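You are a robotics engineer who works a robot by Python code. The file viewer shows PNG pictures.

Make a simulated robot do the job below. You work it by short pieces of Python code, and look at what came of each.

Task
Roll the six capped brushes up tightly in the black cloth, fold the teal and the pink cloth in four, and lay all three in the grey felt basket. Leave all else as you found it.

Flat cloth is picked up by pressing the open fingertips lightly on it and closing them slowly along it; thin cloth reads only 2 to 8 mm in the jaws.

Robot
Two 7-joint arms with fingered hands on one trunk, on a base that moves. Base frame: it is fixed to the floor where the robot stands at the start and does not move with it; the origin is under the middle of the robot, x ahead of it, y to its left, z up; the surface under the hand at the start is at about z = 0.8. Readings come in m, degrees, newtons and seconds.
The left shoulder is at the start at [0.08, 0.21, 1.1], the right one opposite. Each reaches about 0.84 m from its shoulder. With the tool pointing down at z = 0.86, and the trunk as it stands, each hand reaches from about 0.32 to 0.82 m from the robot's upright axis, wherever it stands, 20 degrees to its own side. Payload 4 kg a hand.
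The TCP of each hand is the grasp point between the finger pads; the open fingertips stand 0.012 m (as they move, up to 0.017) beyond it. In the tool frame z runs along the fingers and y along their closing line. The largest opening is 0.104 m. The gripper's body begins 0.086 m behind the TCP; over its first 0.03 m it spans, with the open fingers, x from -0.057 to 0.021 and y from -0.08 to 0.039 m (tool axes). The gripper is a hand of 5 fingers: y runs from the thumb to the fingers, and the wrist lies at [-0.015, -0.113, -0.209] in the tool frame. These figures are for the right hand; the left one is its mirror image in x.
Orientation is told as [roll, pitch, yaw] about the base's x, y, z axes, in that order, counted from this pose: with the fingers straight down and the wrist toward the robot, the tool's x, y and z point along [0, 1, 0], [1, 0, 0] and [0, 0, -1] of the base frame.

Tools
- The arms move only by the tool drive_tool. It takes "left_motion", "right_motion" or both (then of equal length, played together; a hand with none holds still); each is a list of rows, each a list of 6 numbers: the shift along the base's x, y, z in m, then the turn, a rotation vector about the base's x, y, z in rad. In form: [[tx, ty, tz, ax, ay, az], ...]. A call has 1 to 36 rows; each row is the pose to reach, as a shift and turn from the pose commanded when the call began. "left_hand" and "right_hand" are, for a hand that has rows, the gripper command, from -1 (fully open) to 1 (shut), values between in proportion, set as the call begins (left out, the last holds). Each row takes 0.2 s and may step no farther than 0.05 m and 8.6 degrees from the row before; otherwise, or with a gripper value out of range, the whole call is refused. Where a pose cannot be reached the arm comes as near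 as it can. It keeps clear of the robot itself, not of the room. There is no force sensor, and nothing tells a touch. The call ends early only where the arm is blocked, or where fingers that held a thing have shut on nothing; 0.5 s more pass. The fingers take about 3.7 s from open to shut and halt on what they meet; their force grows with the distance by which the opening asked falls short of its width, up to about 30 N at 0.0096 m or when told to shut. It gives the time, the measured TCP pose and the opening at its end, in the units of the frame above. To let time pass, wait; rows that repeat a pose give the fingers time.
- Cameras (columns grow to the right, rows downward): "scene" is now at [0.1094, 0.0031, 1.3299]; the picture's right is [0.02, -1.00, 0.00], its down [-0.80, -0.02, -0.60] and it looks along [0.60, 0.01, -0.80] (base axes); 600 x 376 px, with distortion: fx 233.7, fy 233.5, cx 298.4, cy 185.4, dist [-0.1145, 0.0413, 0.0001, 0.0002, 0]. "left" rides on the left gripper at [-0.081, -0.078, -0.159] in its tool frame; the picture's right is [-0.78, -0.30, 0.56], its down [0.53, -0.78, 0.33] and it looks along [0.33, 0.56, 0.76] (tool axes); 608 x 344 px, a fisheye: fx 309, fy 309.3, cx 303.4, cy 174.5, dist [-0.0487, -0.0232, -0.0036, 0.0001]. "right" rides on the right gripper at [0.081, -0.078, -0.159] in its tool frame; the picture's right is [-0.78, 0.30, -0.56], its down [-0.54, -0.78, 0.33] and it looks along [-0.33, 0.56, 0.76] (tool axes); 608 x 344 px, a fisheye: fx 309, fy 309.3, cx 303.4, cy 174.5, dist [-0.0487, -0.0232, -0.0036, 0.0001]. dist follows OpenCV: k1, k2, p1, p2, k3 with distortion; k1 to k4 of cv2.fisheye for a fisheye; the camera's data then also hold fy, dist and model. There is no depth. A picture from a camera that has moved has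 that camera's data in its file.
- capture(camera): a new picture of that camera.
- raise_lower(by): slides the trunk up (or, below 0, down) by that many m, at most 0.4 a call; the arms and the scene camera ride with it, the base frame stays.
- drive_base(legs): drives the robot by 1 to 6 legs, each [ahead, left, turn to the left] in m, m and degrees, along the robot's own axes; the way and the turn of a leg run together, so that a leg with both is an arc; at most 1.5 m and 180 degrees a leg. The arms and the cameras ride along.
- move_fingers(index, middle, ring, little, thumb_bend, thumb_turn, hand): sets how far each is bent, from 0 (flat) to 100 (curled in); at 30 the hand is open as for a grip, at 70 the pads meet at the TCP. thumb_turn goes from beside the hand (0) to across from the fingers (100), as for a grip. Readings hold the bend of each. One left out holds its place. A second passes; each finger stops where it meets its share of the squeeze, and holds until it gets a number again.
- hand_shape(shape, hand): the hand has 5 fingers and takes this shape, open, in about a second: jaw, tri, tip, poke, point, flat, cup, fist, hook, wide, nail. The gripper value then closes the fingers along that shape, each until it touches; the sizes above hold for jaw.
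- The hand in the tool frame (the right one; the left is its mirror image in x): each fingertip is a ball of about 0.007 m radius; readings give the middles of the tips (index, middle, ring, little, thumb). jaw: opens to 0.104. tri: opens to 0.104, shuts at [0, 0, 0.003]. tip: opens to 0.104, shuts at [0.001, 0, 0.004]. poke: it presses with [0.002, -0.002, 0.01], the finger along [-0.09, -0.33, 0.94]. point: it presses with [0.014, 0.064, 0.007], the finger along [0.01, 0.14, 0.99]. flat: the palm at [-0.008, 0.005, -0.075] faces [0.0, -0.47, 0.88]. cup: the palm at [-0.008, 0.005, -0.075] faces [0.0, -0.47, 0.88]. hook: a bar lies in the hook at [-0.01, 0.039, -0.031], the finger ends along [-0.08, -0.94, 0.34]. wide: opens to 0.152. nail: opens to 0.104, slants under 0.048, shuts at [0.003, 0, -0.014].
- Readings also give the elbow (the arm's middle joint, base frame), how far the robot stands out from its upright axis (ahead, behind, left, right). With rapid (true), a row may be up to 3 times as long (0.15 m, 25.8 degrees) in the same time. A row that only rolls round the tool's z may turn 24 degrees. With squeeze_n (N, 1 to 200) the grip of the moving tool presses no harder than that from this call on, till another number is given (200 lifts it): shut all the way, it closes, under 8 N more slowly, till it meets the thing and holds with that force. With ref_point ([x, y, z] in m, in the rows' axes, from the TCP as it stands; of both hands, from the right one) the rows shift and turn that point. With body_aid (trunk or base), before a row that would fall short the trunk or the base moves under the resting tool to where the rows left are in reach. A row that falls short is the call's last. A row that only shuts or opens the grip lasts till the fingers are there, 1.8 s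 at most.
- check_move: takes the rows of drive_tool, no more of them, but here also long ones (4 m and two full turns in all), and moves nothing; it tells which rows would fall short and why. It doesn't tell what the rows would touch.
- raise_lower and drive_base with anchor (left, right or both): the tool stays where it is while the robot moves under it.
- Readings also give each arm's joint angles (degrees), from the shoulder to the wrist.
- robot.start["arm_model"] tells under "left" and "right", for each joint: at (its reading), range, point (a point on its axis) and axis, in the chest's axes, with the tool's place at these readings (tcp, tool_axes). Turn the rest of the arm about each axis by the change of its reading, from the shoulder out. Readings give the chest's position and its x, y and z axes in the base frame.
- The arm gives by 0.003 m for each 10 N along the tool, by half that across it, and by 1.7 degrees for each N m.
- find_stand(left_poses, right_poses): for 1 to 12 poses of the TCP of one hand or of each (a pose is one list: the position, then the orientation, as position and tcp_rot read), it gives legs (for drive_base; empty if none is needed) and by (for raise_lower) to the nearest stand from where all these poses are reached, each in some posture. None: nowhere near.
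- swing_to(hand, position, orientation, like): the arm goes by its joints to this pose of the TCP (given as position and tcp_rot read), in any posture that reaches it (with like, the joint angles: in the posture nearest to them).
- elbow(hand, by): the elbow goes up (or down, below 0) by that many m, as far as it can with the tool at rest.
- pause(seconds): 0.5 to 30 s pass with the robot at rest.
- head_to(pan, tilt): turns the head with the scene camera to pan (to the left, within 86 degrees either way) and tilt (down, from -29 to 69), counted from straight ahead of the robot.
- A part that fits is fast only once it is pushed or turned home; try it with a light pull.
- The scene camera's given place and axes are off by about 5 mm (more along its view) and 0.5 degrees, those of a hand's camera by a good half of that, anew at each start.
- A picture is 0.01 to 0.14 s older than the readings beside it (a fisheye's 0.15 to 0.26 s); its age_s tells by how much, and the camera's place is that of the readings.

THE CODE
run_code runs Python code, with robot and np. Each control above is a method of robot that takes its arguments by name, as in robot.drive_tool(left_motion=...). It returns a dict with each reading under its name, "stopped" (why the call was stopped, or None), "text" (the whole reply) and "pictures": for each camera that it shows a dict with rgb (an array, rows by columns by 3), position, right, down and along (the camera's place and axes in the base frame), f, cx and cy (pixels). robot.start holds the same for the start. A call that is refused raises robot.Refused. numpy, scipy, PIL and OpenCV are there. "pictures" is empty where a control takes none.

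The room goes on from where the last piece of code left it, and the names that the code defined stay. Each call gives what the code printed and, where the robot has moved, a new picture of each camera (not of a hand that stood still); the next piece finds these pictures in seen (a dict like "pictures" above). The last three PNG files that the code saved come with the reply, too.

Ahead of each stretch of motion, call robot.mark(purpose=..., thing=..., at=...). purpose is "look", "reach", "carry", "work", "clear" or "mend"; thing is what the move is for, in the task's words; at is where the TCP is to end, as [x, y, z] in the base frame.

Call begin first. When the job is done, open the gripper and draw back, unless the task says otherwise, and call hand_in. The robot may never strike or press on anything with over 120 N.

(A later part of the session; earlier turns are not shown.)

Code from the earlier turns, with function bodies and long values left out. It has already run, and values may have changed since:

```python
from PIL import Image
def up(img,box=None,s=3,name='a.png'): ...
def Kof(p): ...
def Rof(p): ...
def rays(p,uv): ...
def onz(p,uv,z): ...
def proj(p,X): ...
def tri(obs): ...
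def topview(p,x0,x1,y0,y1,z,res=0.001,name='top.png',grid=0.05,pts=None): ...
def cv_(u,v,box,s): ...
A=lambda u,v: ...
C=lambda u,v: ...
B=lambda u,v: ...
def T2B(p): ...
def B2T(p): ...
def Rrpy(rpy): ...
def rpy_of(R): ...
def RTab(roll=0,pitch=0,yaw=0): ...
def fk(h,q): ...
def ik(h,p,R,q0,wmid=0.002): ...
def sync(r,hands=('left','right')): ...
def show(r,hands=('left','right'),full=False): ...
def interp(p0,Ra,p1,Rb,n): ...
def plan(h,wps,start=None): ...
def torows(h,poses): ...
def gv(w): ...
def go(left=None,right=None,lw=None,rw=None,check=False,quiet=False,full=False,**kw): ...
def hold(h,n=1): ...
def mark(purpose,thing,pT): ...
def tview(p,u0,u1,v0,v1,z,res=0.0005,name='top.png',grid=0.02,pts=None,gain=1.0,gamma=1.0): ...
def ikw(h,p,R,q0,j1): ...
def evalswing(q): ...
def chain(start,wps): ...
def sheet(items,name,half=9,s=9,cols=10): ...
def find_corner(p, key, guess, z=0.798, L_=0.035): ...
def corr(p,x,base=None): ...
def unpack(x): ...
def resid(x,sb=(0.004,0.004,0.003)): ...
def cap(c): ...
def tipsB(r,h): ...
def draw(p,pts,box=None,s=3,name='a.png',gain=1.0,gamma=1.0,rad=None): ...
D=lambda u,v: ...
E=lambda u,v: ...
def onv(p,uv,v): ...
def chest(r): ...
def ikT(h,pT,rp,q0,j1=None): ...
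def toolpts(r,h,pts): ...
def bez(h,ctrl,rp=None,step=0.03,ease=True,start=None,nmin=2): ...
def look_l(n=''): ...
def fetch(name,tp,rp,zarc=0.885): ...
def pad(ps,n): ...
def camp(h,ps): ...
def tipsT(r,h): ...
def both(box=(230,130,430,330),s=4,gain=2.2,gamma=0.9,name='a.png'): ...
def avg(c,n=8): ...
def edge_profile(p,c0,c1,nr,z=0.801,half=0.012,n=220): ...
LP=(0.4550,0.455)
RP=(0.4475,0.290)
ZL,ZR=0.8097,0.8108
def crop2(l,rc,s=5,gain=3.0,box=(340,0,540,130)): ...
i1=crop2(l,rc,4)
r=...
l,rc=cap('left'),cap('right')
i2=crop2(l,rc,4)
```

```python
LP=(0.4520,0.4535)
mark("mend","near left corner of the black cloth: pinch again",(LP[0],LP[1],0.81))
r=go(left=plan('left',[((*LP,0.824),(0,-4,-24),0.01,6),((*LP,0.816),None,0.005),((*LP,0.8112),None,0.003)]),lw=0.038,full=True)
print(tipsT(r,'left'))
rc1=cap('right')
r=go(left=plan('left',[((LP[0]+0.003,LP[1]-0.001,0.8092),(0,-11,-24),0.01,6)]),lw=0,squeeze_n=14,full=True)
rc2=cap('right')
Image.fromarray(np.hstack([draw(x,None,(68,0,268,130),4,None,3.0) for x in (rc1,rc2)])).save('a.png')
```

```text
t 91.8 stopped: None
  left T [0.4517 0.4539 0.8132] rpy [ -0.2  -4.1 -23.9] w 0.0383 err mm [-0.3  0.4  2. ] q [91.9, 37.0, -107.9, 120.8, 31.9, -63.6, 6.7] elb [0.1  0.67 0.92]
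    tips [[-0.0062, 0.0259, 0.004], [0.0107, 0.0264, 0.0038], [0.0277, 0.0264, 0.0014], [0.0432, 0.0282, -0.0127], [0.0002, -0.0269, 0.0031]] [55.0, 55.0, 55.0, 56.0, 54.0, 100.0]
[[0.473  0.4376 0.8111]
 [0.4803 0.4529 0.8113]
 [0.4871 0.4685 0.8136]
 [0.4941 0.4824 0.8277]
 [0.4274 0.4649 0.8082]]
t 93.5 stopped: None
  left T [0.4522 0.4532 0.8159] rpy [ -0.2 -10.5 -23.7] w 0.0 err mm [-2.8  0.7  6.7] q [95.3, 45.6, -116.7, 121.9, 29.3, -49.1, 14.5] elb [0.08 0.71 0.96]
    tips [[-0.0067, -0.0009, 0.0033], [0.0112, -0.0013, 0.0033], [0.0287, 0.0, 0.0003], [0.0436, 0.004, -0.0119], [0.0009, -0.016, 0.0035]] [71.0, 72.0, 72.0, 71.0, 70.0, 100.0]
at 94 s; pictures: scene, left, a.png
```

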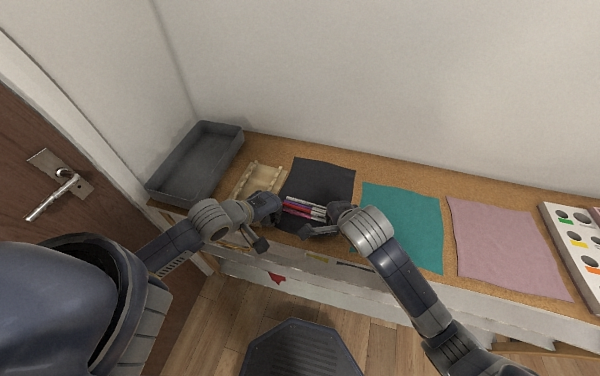

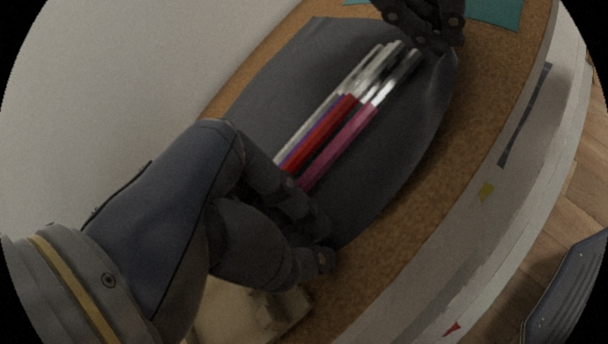

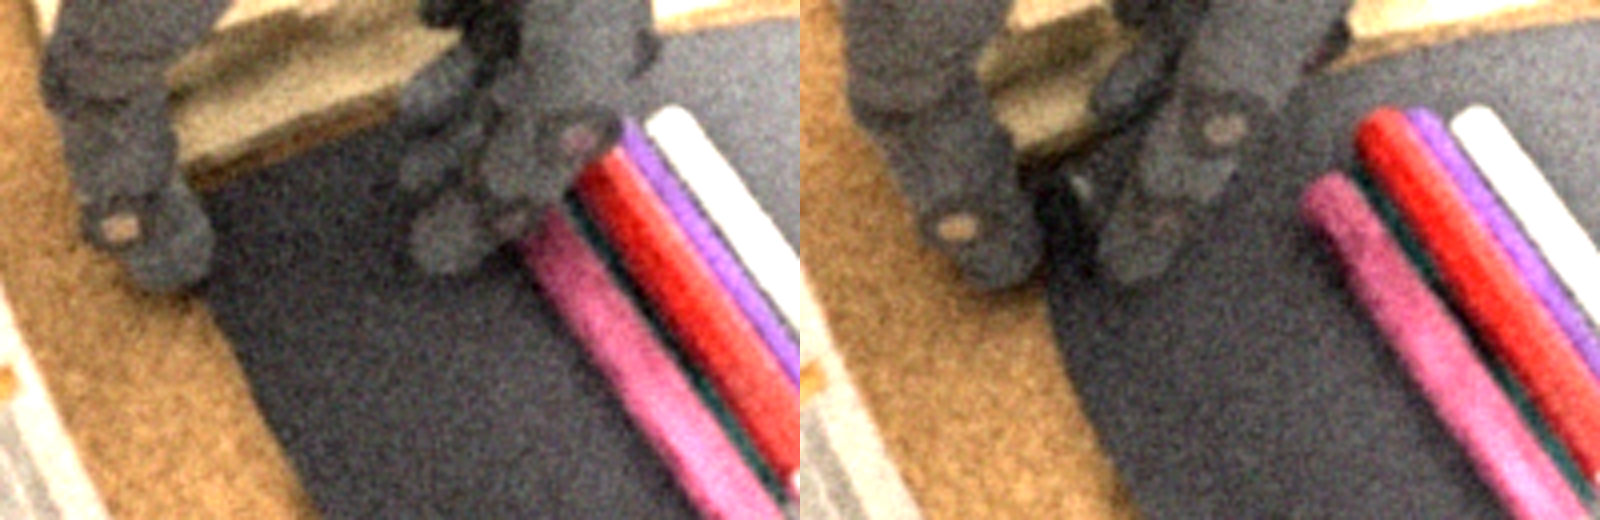

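```python
LP=(0.4540,0.4525)
r=go(left=plan('left',[((*LP,0.8125),None,0.001,4)]),lw=0,squeeze_n=20,full=True)
rc1=cap('right')
mark("work","black cloth: fold its near edge over the brushes",(0.53,0.455,0.835))
r=go(left=plan('left',[((0.457,0.4525,0.829),(0,-8,-24),0.005)]),full=True)
rc2=cap('right')
Image.fromarray(np.hstack([draw(x,None,(68,0,268,130),4,None,3.0) for x in (rc1,rc2)])).save('a.png')
```

```text
t 95.4 stopped: None
  left T [0.4544 0.4526 0.8126] rpy [ -0.2 -11.1 -23.5] w 0.0 err mm [0.4 0.1 0.1] q [94.4, 47.6, -118.0, 121.7, 27.8, -46.6, 17.6] elb [0.09 0.71 0.96]
    tips [[-0.0071, 0.0022, 0.0043], [0.0118, -0.0025, 0.0037], [0.0287, 0.0, 0.0003], [0.0422, 0.0009, -0.0121], [0.0022, -0.0005, 0.0021]] [70.0, 72.0, 72.0, 72.0, 70.0, 100.0]
t 96.7 stopped: None
  left T [0.4568 0.4531 0.829 ] rpy [ -0.1  -8.2 -23.9] w 0.0 err mm [-0.2  0.6  0. ] q [88.4, 49.1, -110.9, 122.8, 32.3, -53.8, 18.4] elb [0.11 0.72 0.97]
    tips [[-0.0064, 0.0052, 0.0047], [0.0111, -0.0008, 0.0031], [0.0279, 0.0016, 0.0004], [0.0421, 0.0042, -0.0114], [0.0006, -0.002, 0.0035]] [68.0, 72.0, 71.0, 72.0, 70.0, 100.0]
at 97 s; pictures: scene, left, a.png
```

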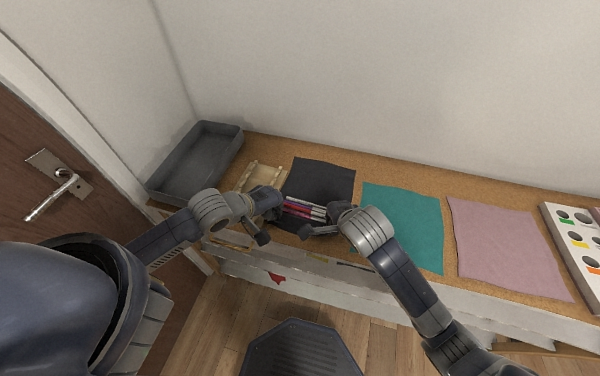

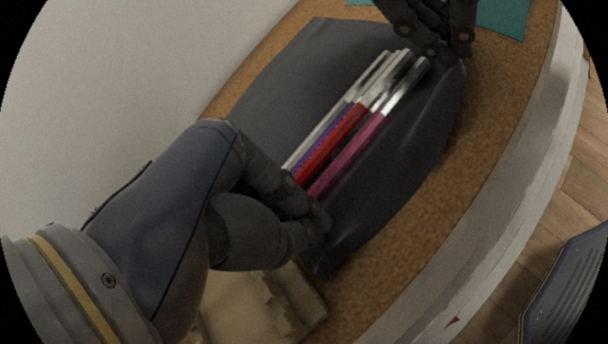

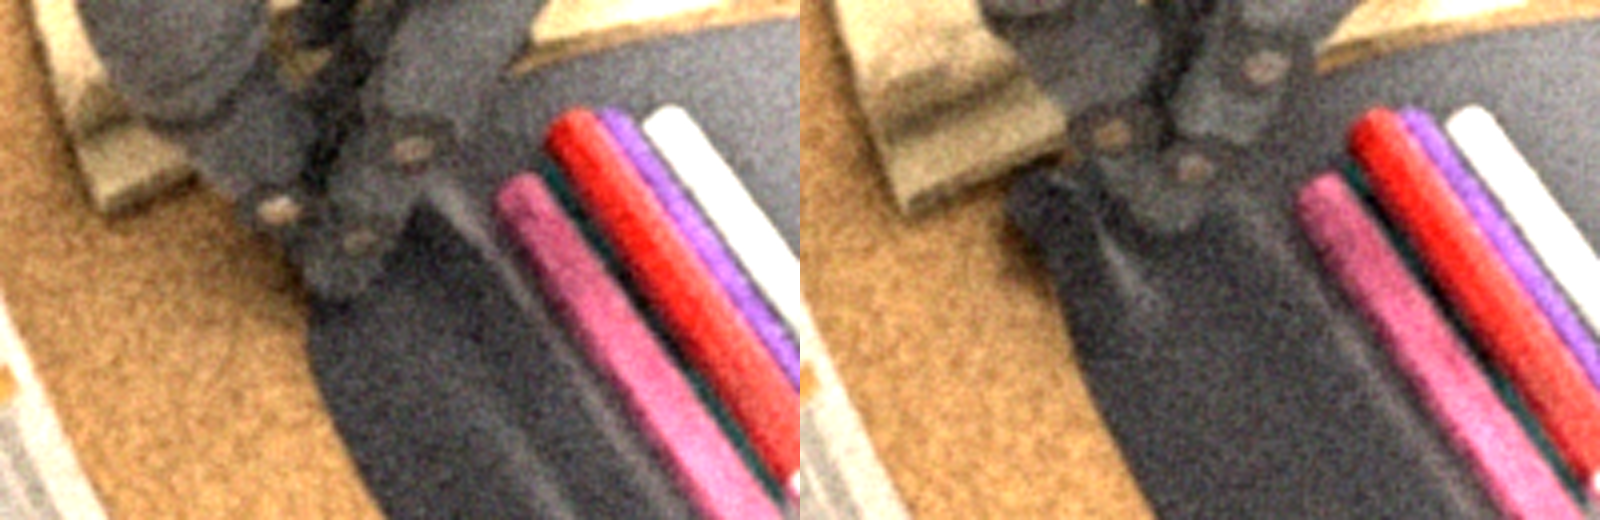

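```python
pl=bez('left',[(0.465,0.4535,0.848),(0.50,0.452,0.852),(0.520,0.451,0.840)],(0,0,-24),0.012,nmin=9)
pr=bez('right',[(0.460,0.288,0.848),(0.495,0.286,0.852),(0.514,0.285,0.840)],(0,2,20),0.012,nmin=9)
r=go(left=pl,right=pr,full=True)
l,rc=both((200,0,520,300),3,2.5,1.0)
```

```text
t 100.0 stopped: None
  left T [0.5203 0.4511 0.84  ] rpy [ -0.2  -0.2 -24.1] w 0.0 err mm [0.3 0.1 0. ] q [63.9, 55.4, -91.4, 108.9, 44.6, -64.0, 19.8] elb [0.21 0.72 0.99]
    tips [[-0.0074, 0.005, 0.0041], [0.0111, 0.0029, 0.004], [0.0278, 0.004, 0.0006], [0.0424, 0.0054, -0.0117], [0.0012, -0.004, 0.0026]] [70.0, 71.0, 71.0, 71.0, 71.0, 100.0]
  right T [0.5133 0.2847 0.8408] rpy [-0.1  2.  20. ] w 0.0 err mm [-0.7 -0.3  0.8] q [13.7, 32.9, -57.0, 101.5, 11.8, -87.3, 30.2] elb [0.27 0.02 0.9 ]
    tips [[0.007, 0.0068, 0.0035], [-0.0122, -0.0004, 0.0048], [-0.0275, -0.0009, 0.0006], [-0.0428, 0.0011, -0.012], [0.001, -0.0031, 0.0013]] [69.0, 71.0, 72.0, 72.0, 70.0, 100.0]
at 100 s; pictures: scene, right, left, a.png
```

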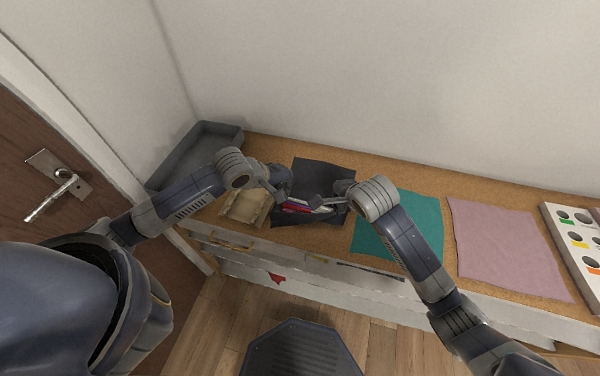

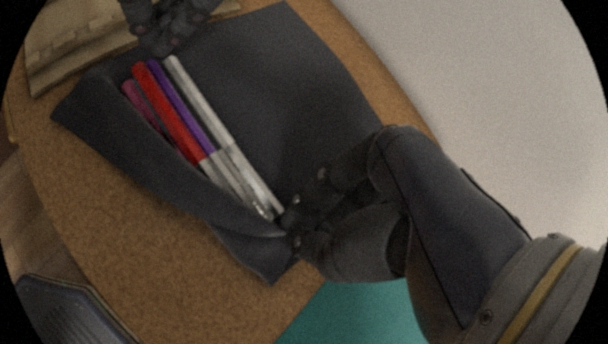

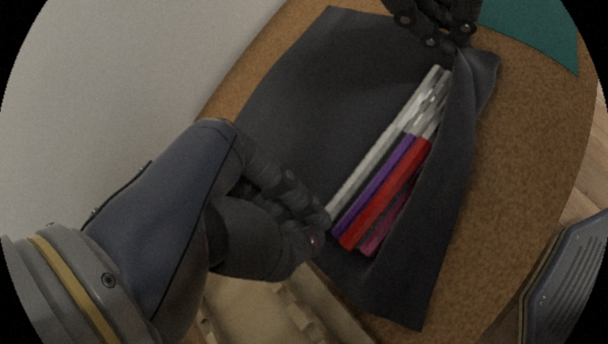

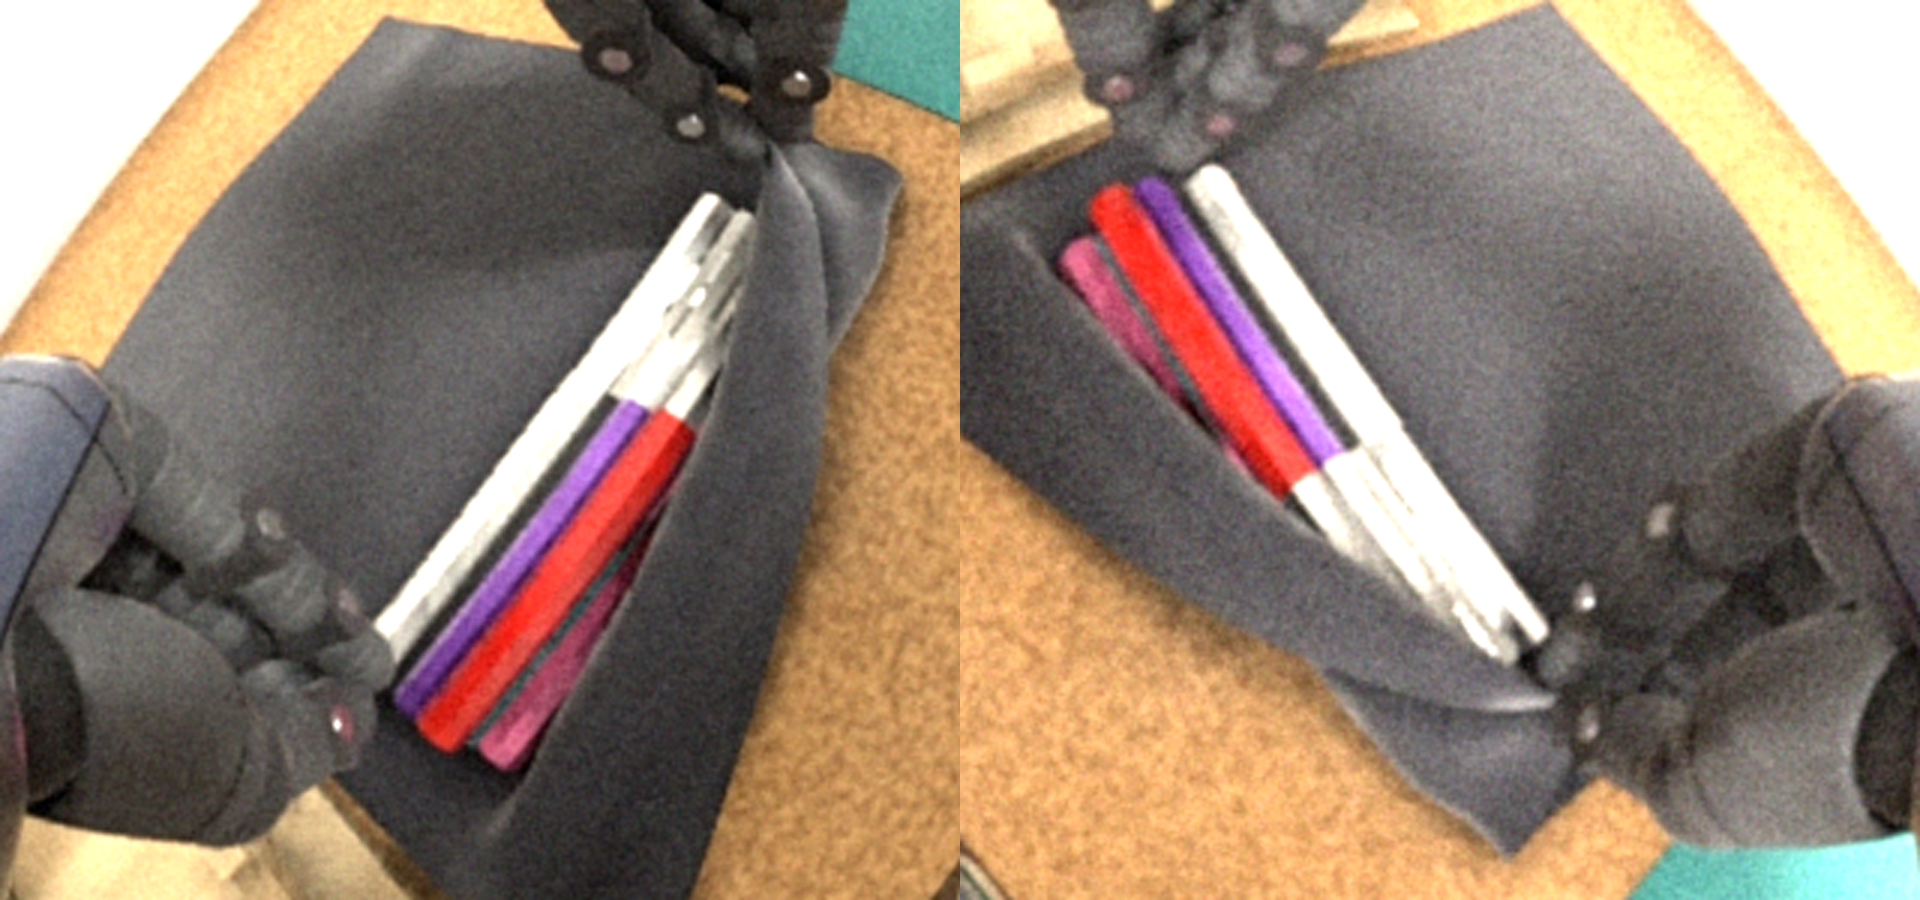

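```python
def polyline_match(pa,pts_a,pb,poly_b):
    """for each pixel in picture a, the point of a traced curve in picture b that meets its ray"""
    pb_=np.array(poly_b,float);dense=np.vstack([np.linspace(a,b,30) for a,b in zip(pb_[:-1],pb_[1:])]);db=rays(pb,dense);out=[]
    for uv in pts_a:
        da=rays(pa,[uv])[0];n=np.cross(da,db);w=pb['position']-pa['position']
        d=np.abs(n@w)/np.linalg.norm(n,axis=1);k=d.argmin();X,e=tri([(pa,uv),(pb,dense[k])]);out.append(np.r_[B2T(X),d[k]])
    return np.array(out)
p=cap('scene')
print('left corner',B2T(tri([(l,(421,330)),(rc,(50,117))])[0]))
print('right corner',B2T(tri([(l,(500,58)),(rc,(272,284))])[0]))
print('kink',B2T(tri([(l,(477,118)),(rc,(205,221))])[0]))
print('white ends',B2T(tri([(l,(436,66)),(rc,(281,212))])[0]),B2T(tri([(l,(326,213)),(rc,(170,57))])[0]))
print('red handle end',B2T(tri([(l,(345,246)),(rc,(137,64))])[0]),'pink',B2T(tri([(l,(366,253)),(rc,(126,82))])[0]),'purple',B2T(tri([(l,(336,236)),(rc,(152,62))])[0]))
draw(p,None,(240,150,400,250),9,'a.png',gain=2.0)
tview(l,0.39,0.58,0.24,0.52,0.800,0.0002,'b.png',0.01,gain=2.5);
draw(l,None,(400,0,540,150),7,'c.png',gain=3.0);
```

```text
left corner [0.4305 0.4578 0.8018]
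right corner [0.4855 0.2678 0.8089]
kink [0.4769 0.33   0.8196]
white ends [0.531  0.2976 0.8063] [0.5281 0.4371 0.8223]
red handle end [0.5037 0.4458 0.8198] pink [0.493  0.4419 0.8099] purple [0.5191 0.4467 0.8102]
at 100 s; pictures: a.png, b.png, c.png
```

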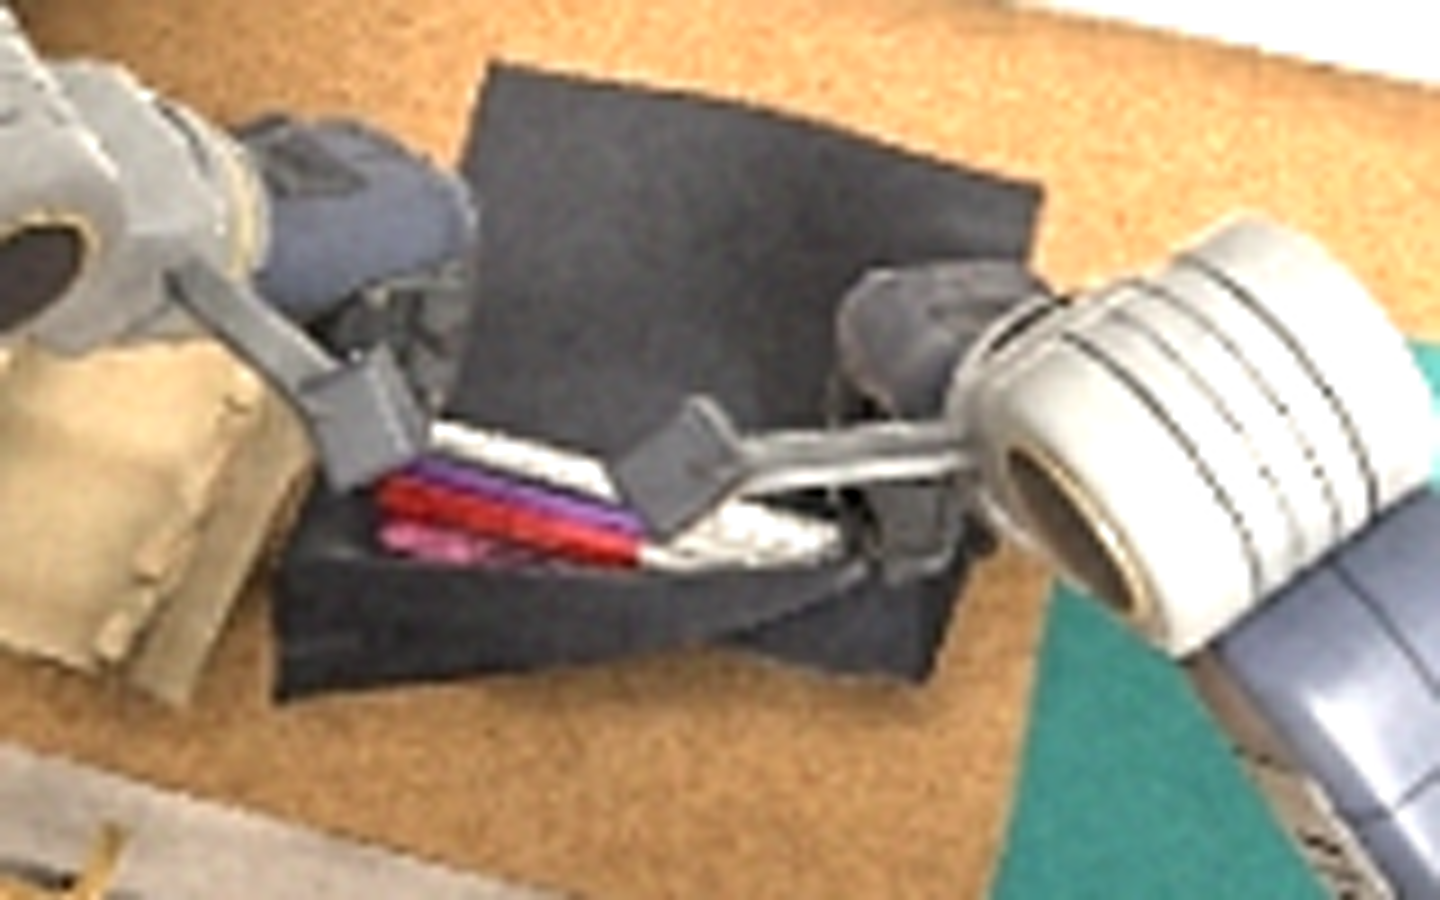

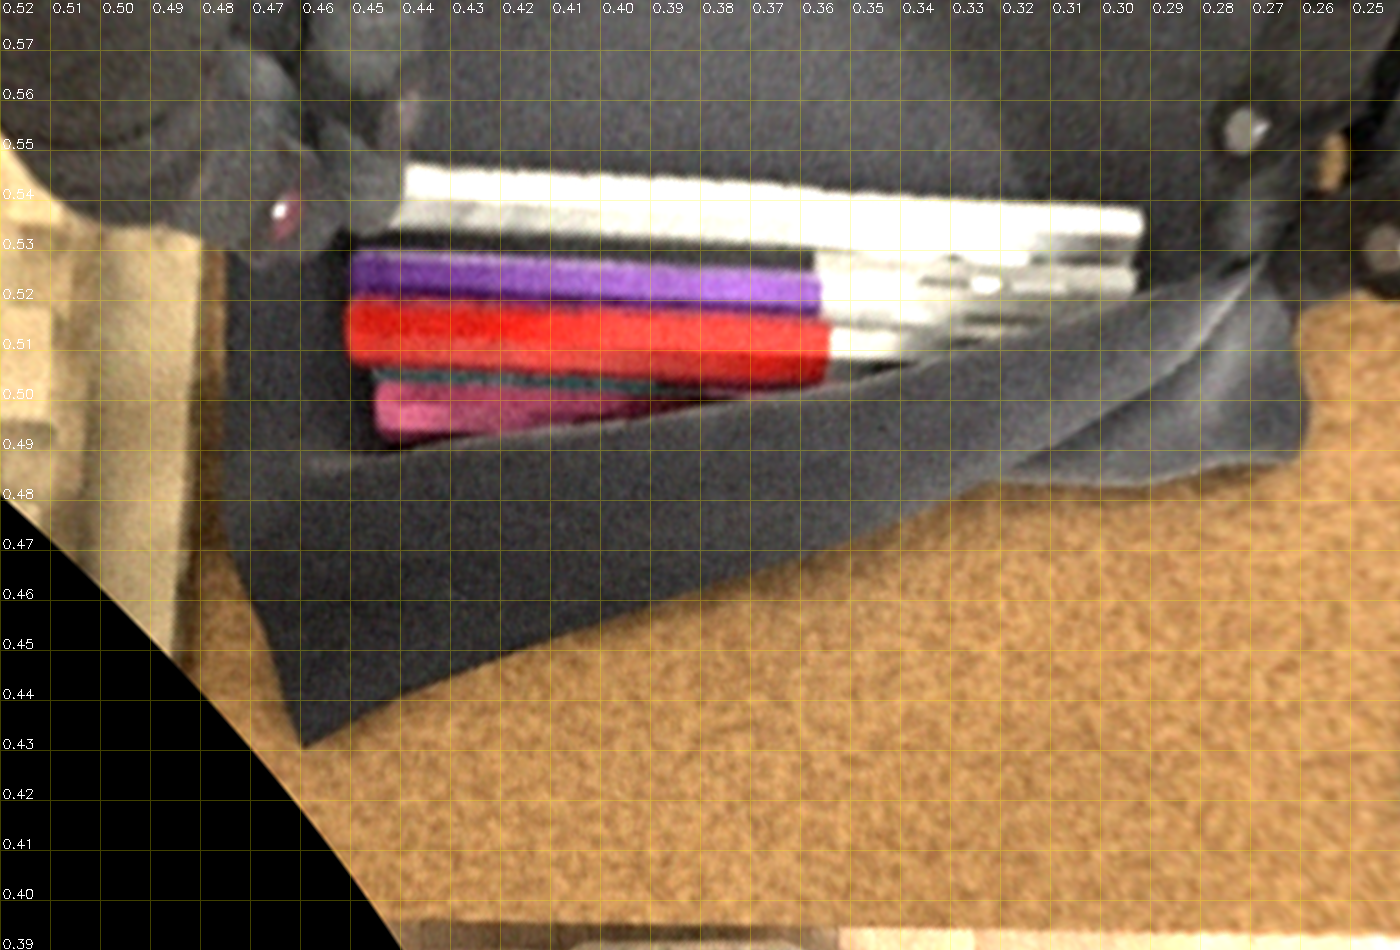

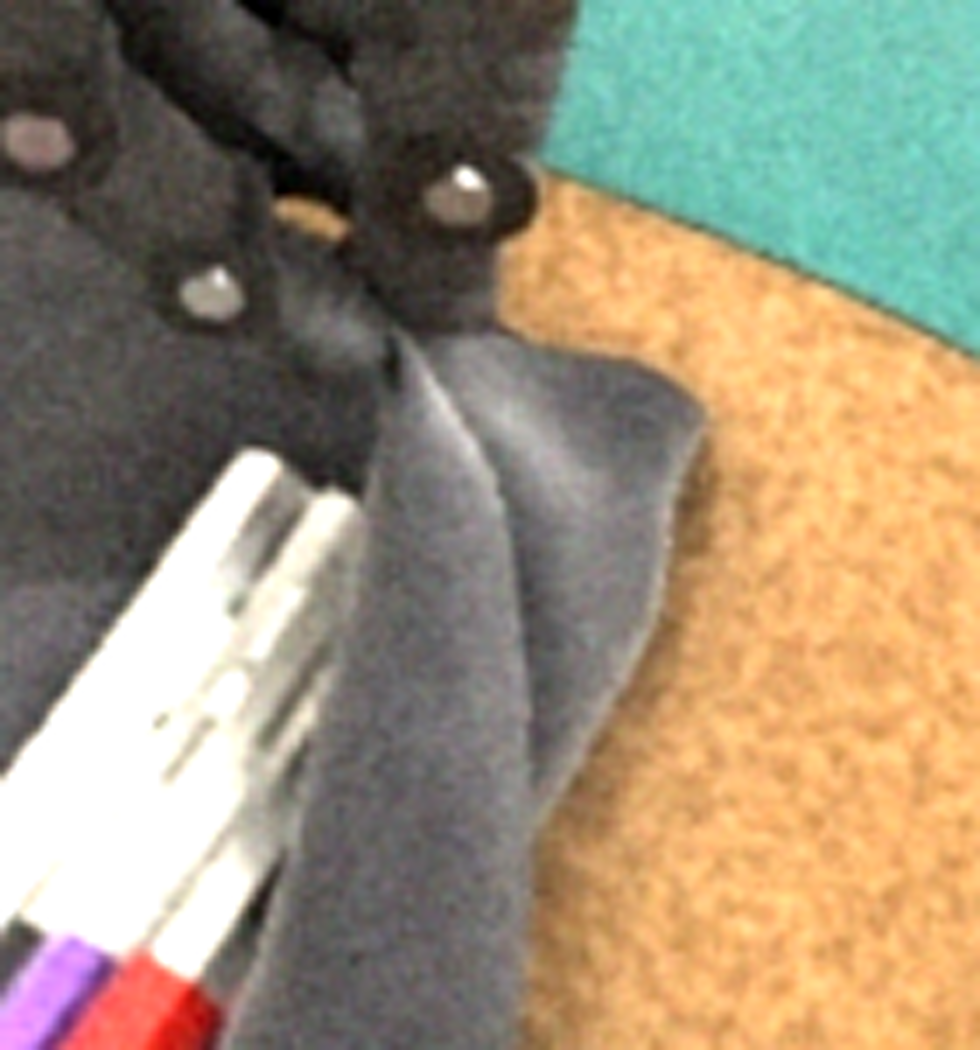

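```python
F=lambda u,v:cv_(u,v,(240,150),9)
edge_s=[F(*x) for x in [(276,702),(400,692),(500,684),(600,668),(715,645),(800,600),(862,565)]]
crest_s=[F(*x) for x in [(290,560),(400,560),(500,567),(640,574),(720,573),(800,560),(860,545)]]
def lpix(u,v): return proj(l,T2B((u,v,0.8)))[0]
G=lambda x,y:lpix(0.58-y*0.0002,0.52-x*0.0002)
edge_l=[G(*x) for x in [(304,747),(400,700),(500,660),(600,622),(700,590),(800,560),(900,522),(1000,478),(1100,415),(1200,345)]]
crest_l=[G(*x) for x in [(330,462),(450,440),(600,418),(750,398),(900,368),(1050,322),(1180,280)]]
print(polyline_match(l,edge_l,p,edge_s));print(polyline_match(l,crest_l,p,crest_s))
```

```text
[[0.4305 0.4586 0.8014 0.0004]
 [0.4405 0.4409 0.7949 0.0003]
 [0.4489 0.4205 0.7933 0.0004]
 [0.4573 0.3994 0.7919 0.0004]
 [0.4622 0.3799 0.7987 0.0003]
 [0.4663 0.3617 0.8065 0.0001]
 [0.4721 0.3443 0.812  0.    ]
 [0.4784 0.328  0.8174 0.0001]
 [0.4864 0.3147 0.8261 0.    ]
 [0.4951 0.302  0.8332 0.0002]]
[[0.4904 0.4555 0.7923 0.0004]
 [0.4926 0.4302 0.7984 0.    ]
 [0.4952 0.4001 0.8031 0.0002]
 [0.4949 0.3727 0.813  0.0001]
 [0.4987 0.346  0.817  0.    ]
 [0.504  0.3218 0.8231 0.0001]
 [0.5058 0.3056 0.8335 0.0001]]
at 100 s; pictures: none, as the robot has not moved
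```

```python
mark("mend","near edge of the black cloth: get the left thumb under it",(0.425,0.39,0.835))
pl=bez('left',[(0.50,0.451,0.87),(0.44,0.43,0.87),(0.425,0.395,0.836)],(0,-35,-25),0.015,nmin=10)
pr=bez('right',[(0.50,0.284,0.856),(0.472,0.281,0.858)],(0,0,22),0.008,nmin=10)
c=go(left=pl,right=pr,check=True)
if c['text'].startswith('every'):
    r=go(left=pl,right=pr,lw=0.045,full=True)
    print(tipsT(r,'left'))
    l,rc=both((200,0,520,300),3,2.5,1.0)
    p=cap('scene');draw(p,None,(240,150,400,260),8,'b.png',gain=2.0)
```

```text
12 rows every row is in reach
left fingertips at the last pose, as now bent (base frame): [[0.472, 0.33, 0.836], [0.481, 0.347, 0.835], [0.488, 0.362, 0.838], [0.491, 0.378, 0.849], [0.469, 0.342, 0.832]]
right fingertips at the last pose, as now bent (base frame): [[0.507, 0.23, 0.855], [0.506, 0.208, 0.855], [0.509, 0.193, 0.858], [0.514, 0.179, 0.871], [0.499, 0.22, 0.857]]
t 104.7 stopped: None
  left T [0.4246 0.3949 0.836 ] rpy [ -0.1 -34.9 -24.7] w 0.0453 err mm [-0.4 -0.1  0. ] q [18.7, -35.2, -7.5, 124.4, 58.2, -41.1, -68.9] elb [-0.06  0.43  0.93]
    tips [[-0.0065, 0.0285, 0.0038], [0.0113, 0.0296, 0.0046], [0.0266, 0.0302, 0.0009], [0.0437, 0.0323, -0.0114], [-0.0002, -0.031, 0.0033]] [53.0, 53.0, 53.0, 53.0, 51.0, 100.0]
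  right T [0.4713 0.2798 0.8586] rpy [-0.1 -0.1 22. ] w 0.0 err mm [-0.7 -1.2  0.6] q [17.4, 28.2, -60.9, 112.1, 8.6, -91.4, 29.4] elb [0.25 0.01 0.89]
    tips [[0.007, 0.0068, 0.0035], [-0.0122, -0.0004, 0.0048], [-0.0275, -0.0009, 0.0006], [-0.0428, 0.0011, -0.012], [0.001, -0.0031, 0.0013]] [69.0, 71.0, 72.0, 72.0, 70.0, 100.0]
[[0.4451 0.3783 0.8492]
 [0.4538 0.3939 0.8491]
 [0.4588 0.4085 0.8525]
 [0.4611 0.4263 0.8638]
 [0.4032 0.4046 0.8156]]
at 105 s; pictures: scene, right, left, a.png, b.png
```

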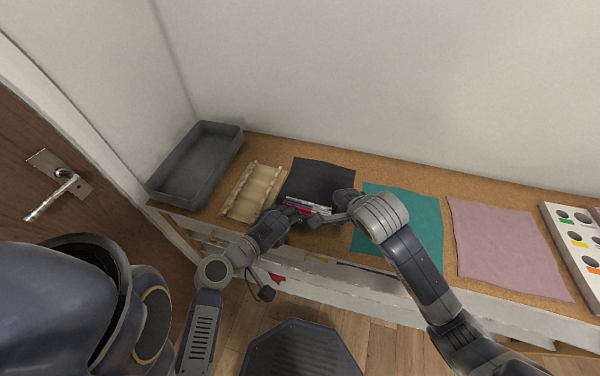

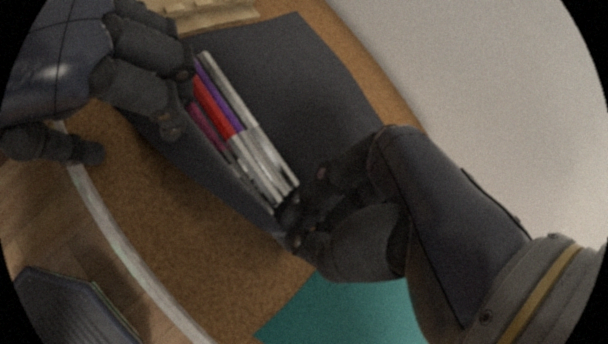

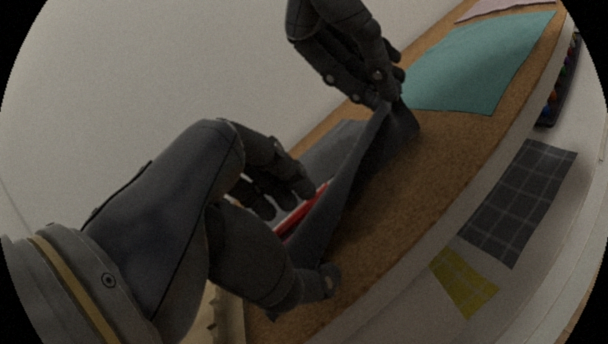

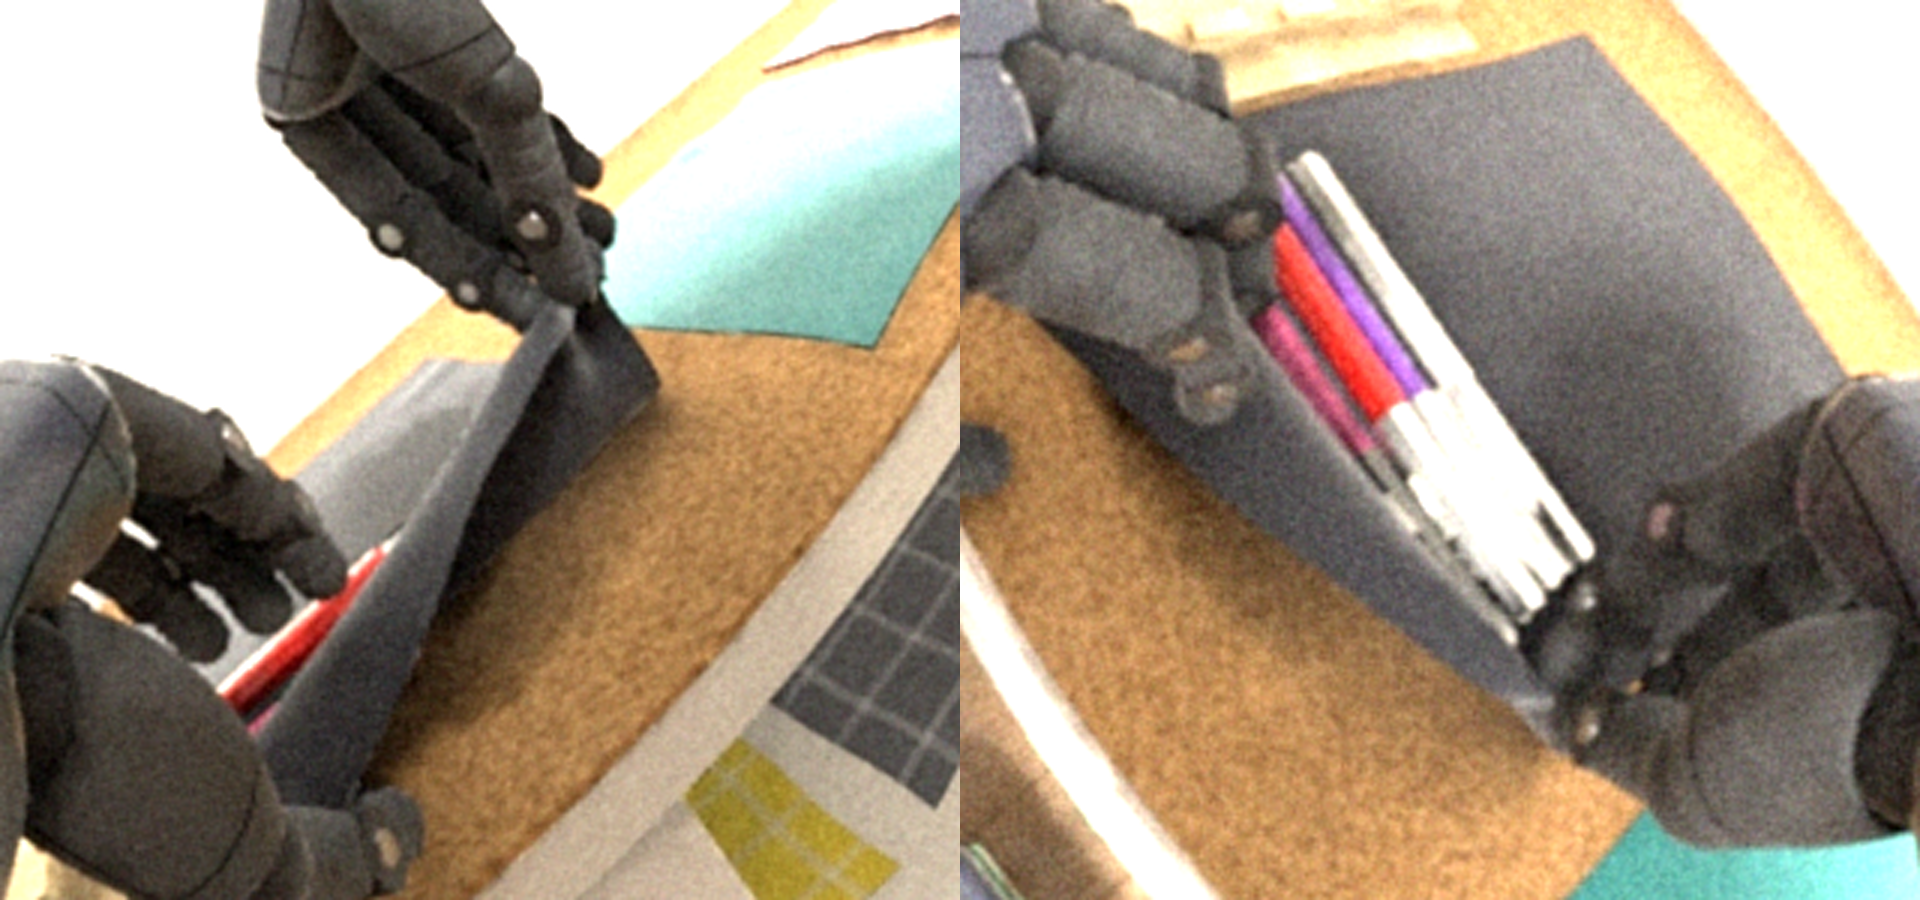

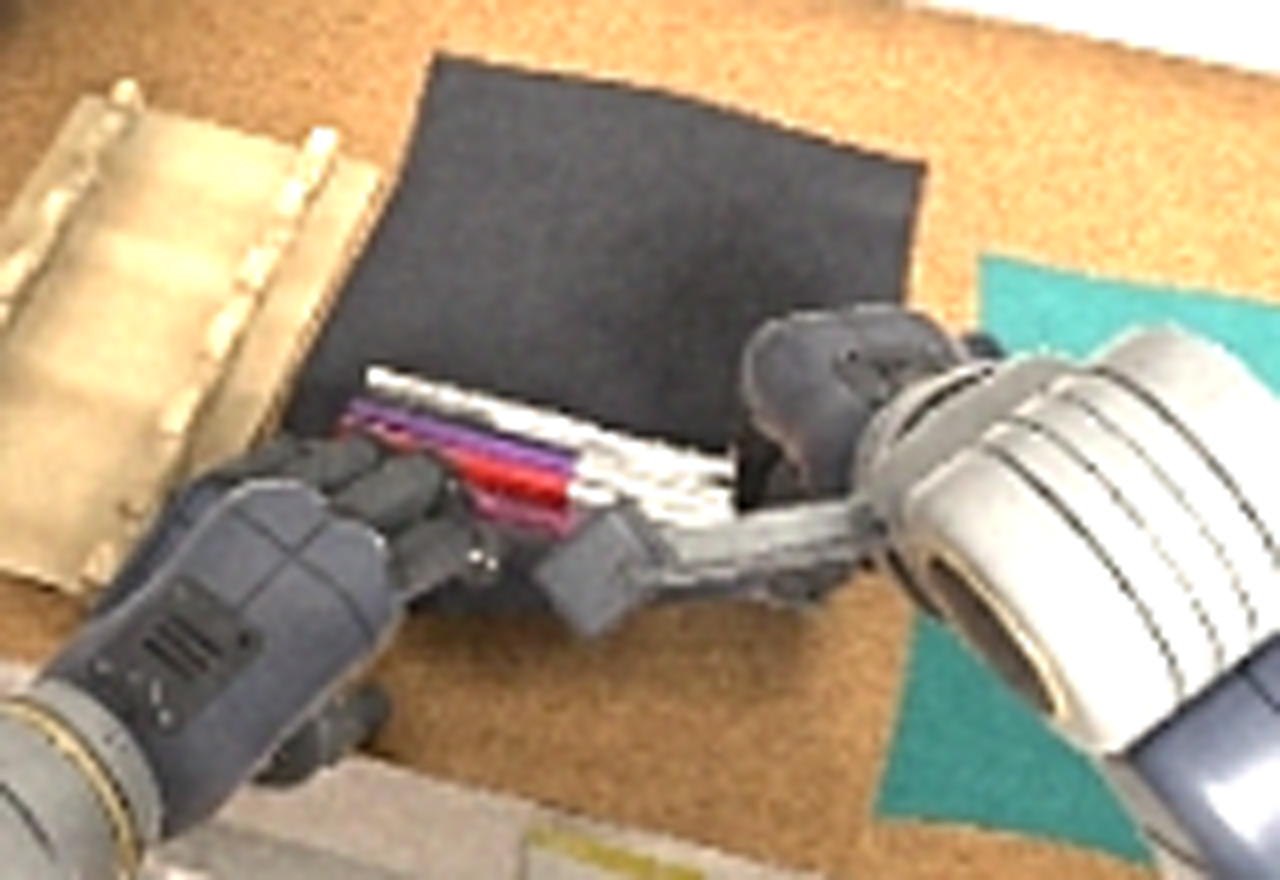

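```python
HL=lambda x,y:cv_(x,y,(200,0),3);HR=lambda x,y:cv_(x-960,y,(88,0),3)
edge_l=[HL(*x) for x in [(362,785),(385,730),(415,665),(440,600),(465,530),(500,445),(540,365)]]
edge_r=[HR(*x) for x in [(1030,320),(1100,385),(1200,478),(1300,555),(1400,628),(1500,697),(1560,735)]]
print(polyline_match(l,edge_l,rc,edge_r))
crest_l=[HL(*x) for x in [(255,735),(310,655),(370,570),(420,500),(470,420)]]
crest_r=[HR(*x) for x in [(1200,290),(1260,350),(1340,445),(1420,545),(1510,645)]]
print(polyline_match(l,crest_l,rc,crest_r))
print('left corner',B2T(onz(l,[(272,320)],0.801)))
```

```text
[[0.4462 0.4044 0.8001 0.0002]
 [0.4463 0.391  0.8071 0.0004]
 [0.4475 0.3748 0.8136 0.0004]
 [0.4484 0.3602 0.8212 0.0001]
 [0.4497 0.3444 0.8291 0.0001]
 [0.4523 0.324  0.8375 0.0001]
 [0.4573 0.3008 0.8432 0.0003]]
[[0.4761 0.4166 0.8153 0.0016]
 [0.4766 0.3918 0.8215 0.0003]
 [0.4746 0.3656 0.8284 0.0004]
 [0.4726 0.3439 0.8336 0.0001]
 [0.4691 0.321  0.8413 0.    ]]
left corner [[0.4281 0.4574 0.801 ]]
at 105 s; pictures: none, as the robot has not moved
```

```python
off=np.array([0.4246,0.3949,0.836])-np.array([0.4032,0.4046,0.8156])
th=lambda u,v,z:tuple(np.array([u,v,z])+off)
mark("reach","near edge of the black cloth",th(0.462,0.425,0.813))
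pl=bez('left',[th(0.415,0.365,0.811),th(0.435,0.364,0.8105),th(0.466,0.365,0.811)],None,0.014)
pl+=bez('left',[th(0.467,0.39,0.813),th(0.463,0.424,0.814)],None,0.010,start=pl[-1])
c=go(left=pl,check=True)
if c['text'].startswith('every'):
    r=go(left=pl,full=True)
    print(tipsT(r,'left'))
    l,rc=both((200,0,520,300),3,2.5,1.0)
```

```text
16 rows every row is in reach
left fingertips at the last pose, as now bent (base frame): [[0.551, 0.333, 0.848], [0.561, 0.347, 0.849], [0.567, 0.361, 0.852], [0.571, 0.378, 0.863], [0.512, 0.364, 0.814]]
t 108.4 stopped: None
  left T [0.4844 0.4143 0.8351] rpy [ -0.2 -34.9 -24.8] w 0.0453 err mm [ 0.  -0.   0.7] q [25.3, -20.4, -11.9, 117.2, 52.8, -46.9, -60.9] elb [0.01 0.44 0.88]
    tips [[-0.0065, 0.0285, 0.0038], [0.0113, 0.0296, 0.0046], [0.0266, 0.0302, 0.0009], [0.0437, 0.0323, -0.0114], [-0.0002, -0.031, 0.0033]] [53.0, 53.0, 53.0, 53.0, 51.0, 100.0]
[[0.5049 0.3976 0.8483]
 [0.5136 0.4132 0.8482]
 [0.5186 0.4278 0.8516]
 [0.521  0.4455 0.8628]
 [0.463  0.4239 0.8147]]
at 108 s; pictures: scene, left, a.png
```

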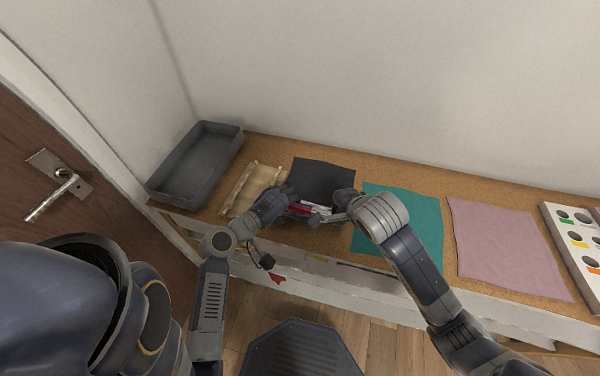

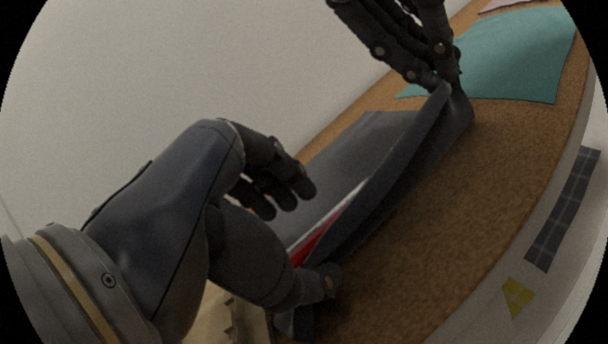

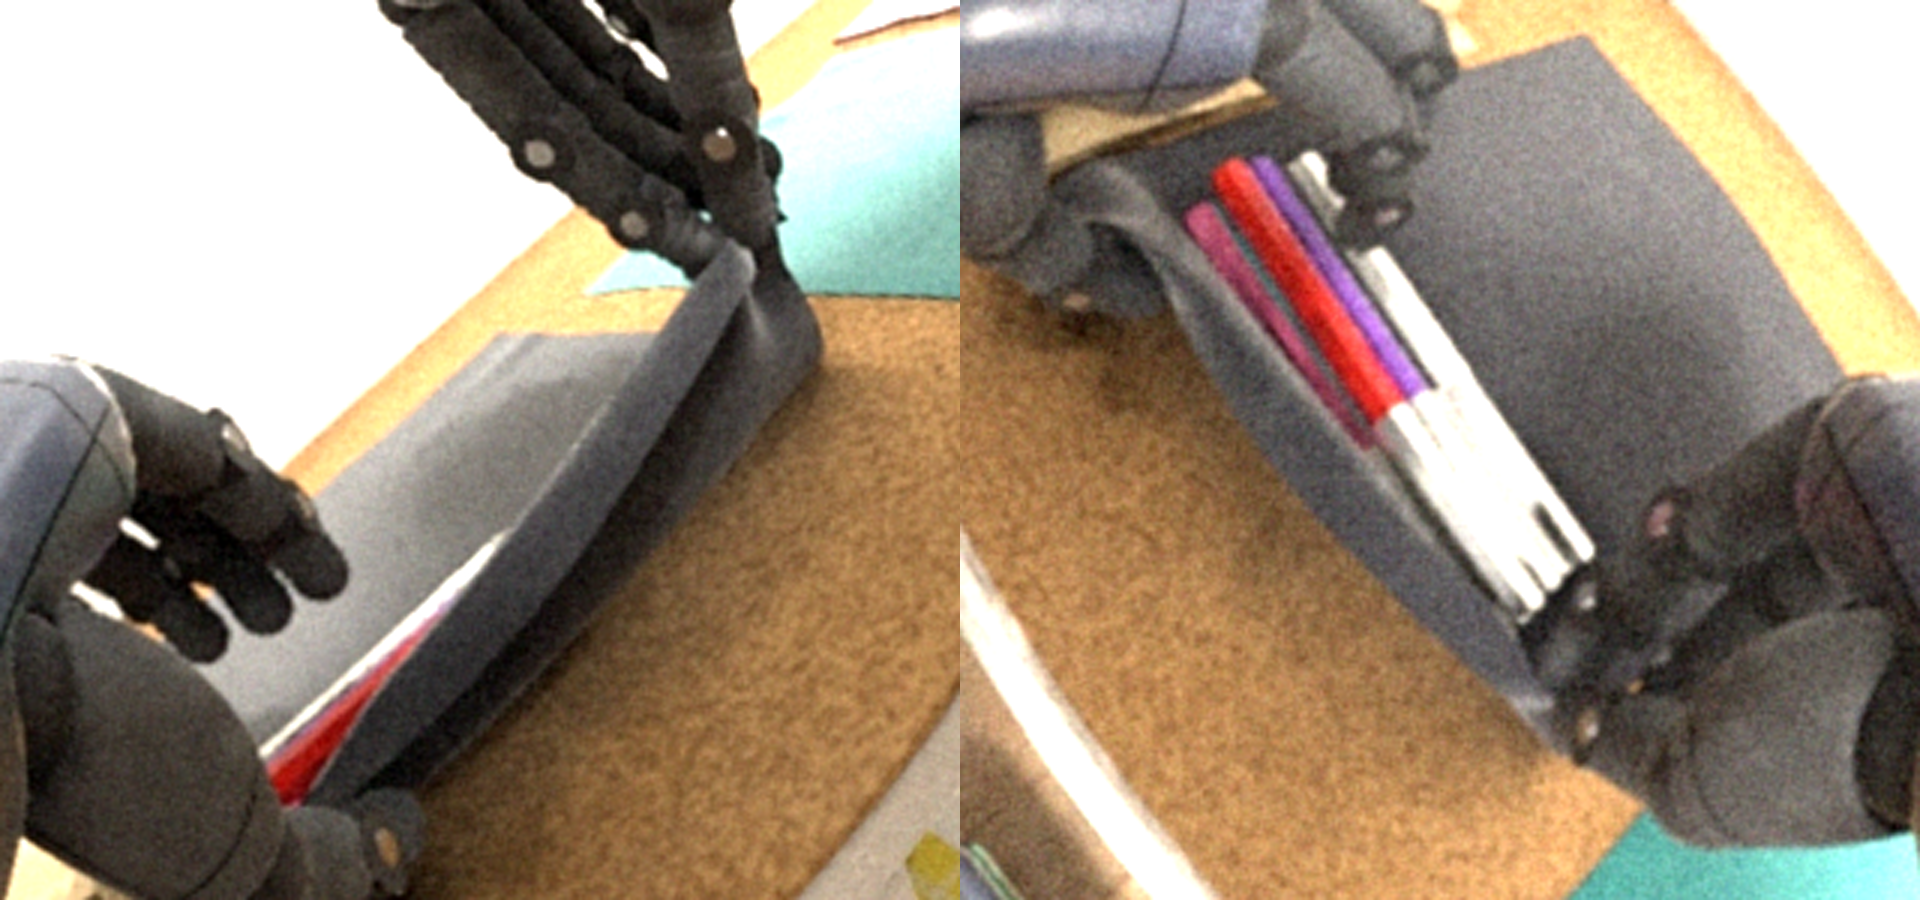

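```python
a0=draw(rc,None,(88,20,228,140),6,None,3.0)
r=go(left=plan('left',[((0.470,0.4205,0.8235),None,0.01,7),((0.470,0.4205,0.8235),None,0.01,2)]),lw=0,squeeze_n=15,full=True)
l,rc=cap('left'),cap('right')
a1=draw(rc,None,(88,20,228,140),6,None,3.0)
Image.fromarray(np.hstack([a0,a1])).save('a.png')
draw(l,None,(230,150,430,344),5,'b.png',3.0);
```

```text
t 110.7 stopped: None
  left T [0.4702 0.4203 0.8239] rpy [ -0.2 -34.9 -24.8] w 0.0 err mm [ 0.2 -0.2  0.4] q [27.1, -23.7, -10.2, 116.9, 57.6, -47.9, -67.4] elb [0.   0.43 0.89]
    tips [[-0.0061, 0.0039, 0.0047], [0.0116, 0.0012, 0.0048], [0.0269, 0.0, 0.0005], [0.0429, 0.0015, -0.012], [0.0005, -0.0089, 0.0036]] [70.0, 71.0, 72.0, 72.0, 70.0, 100.0]
at 111 s; pictures: scene, left, a.png, b.png
```

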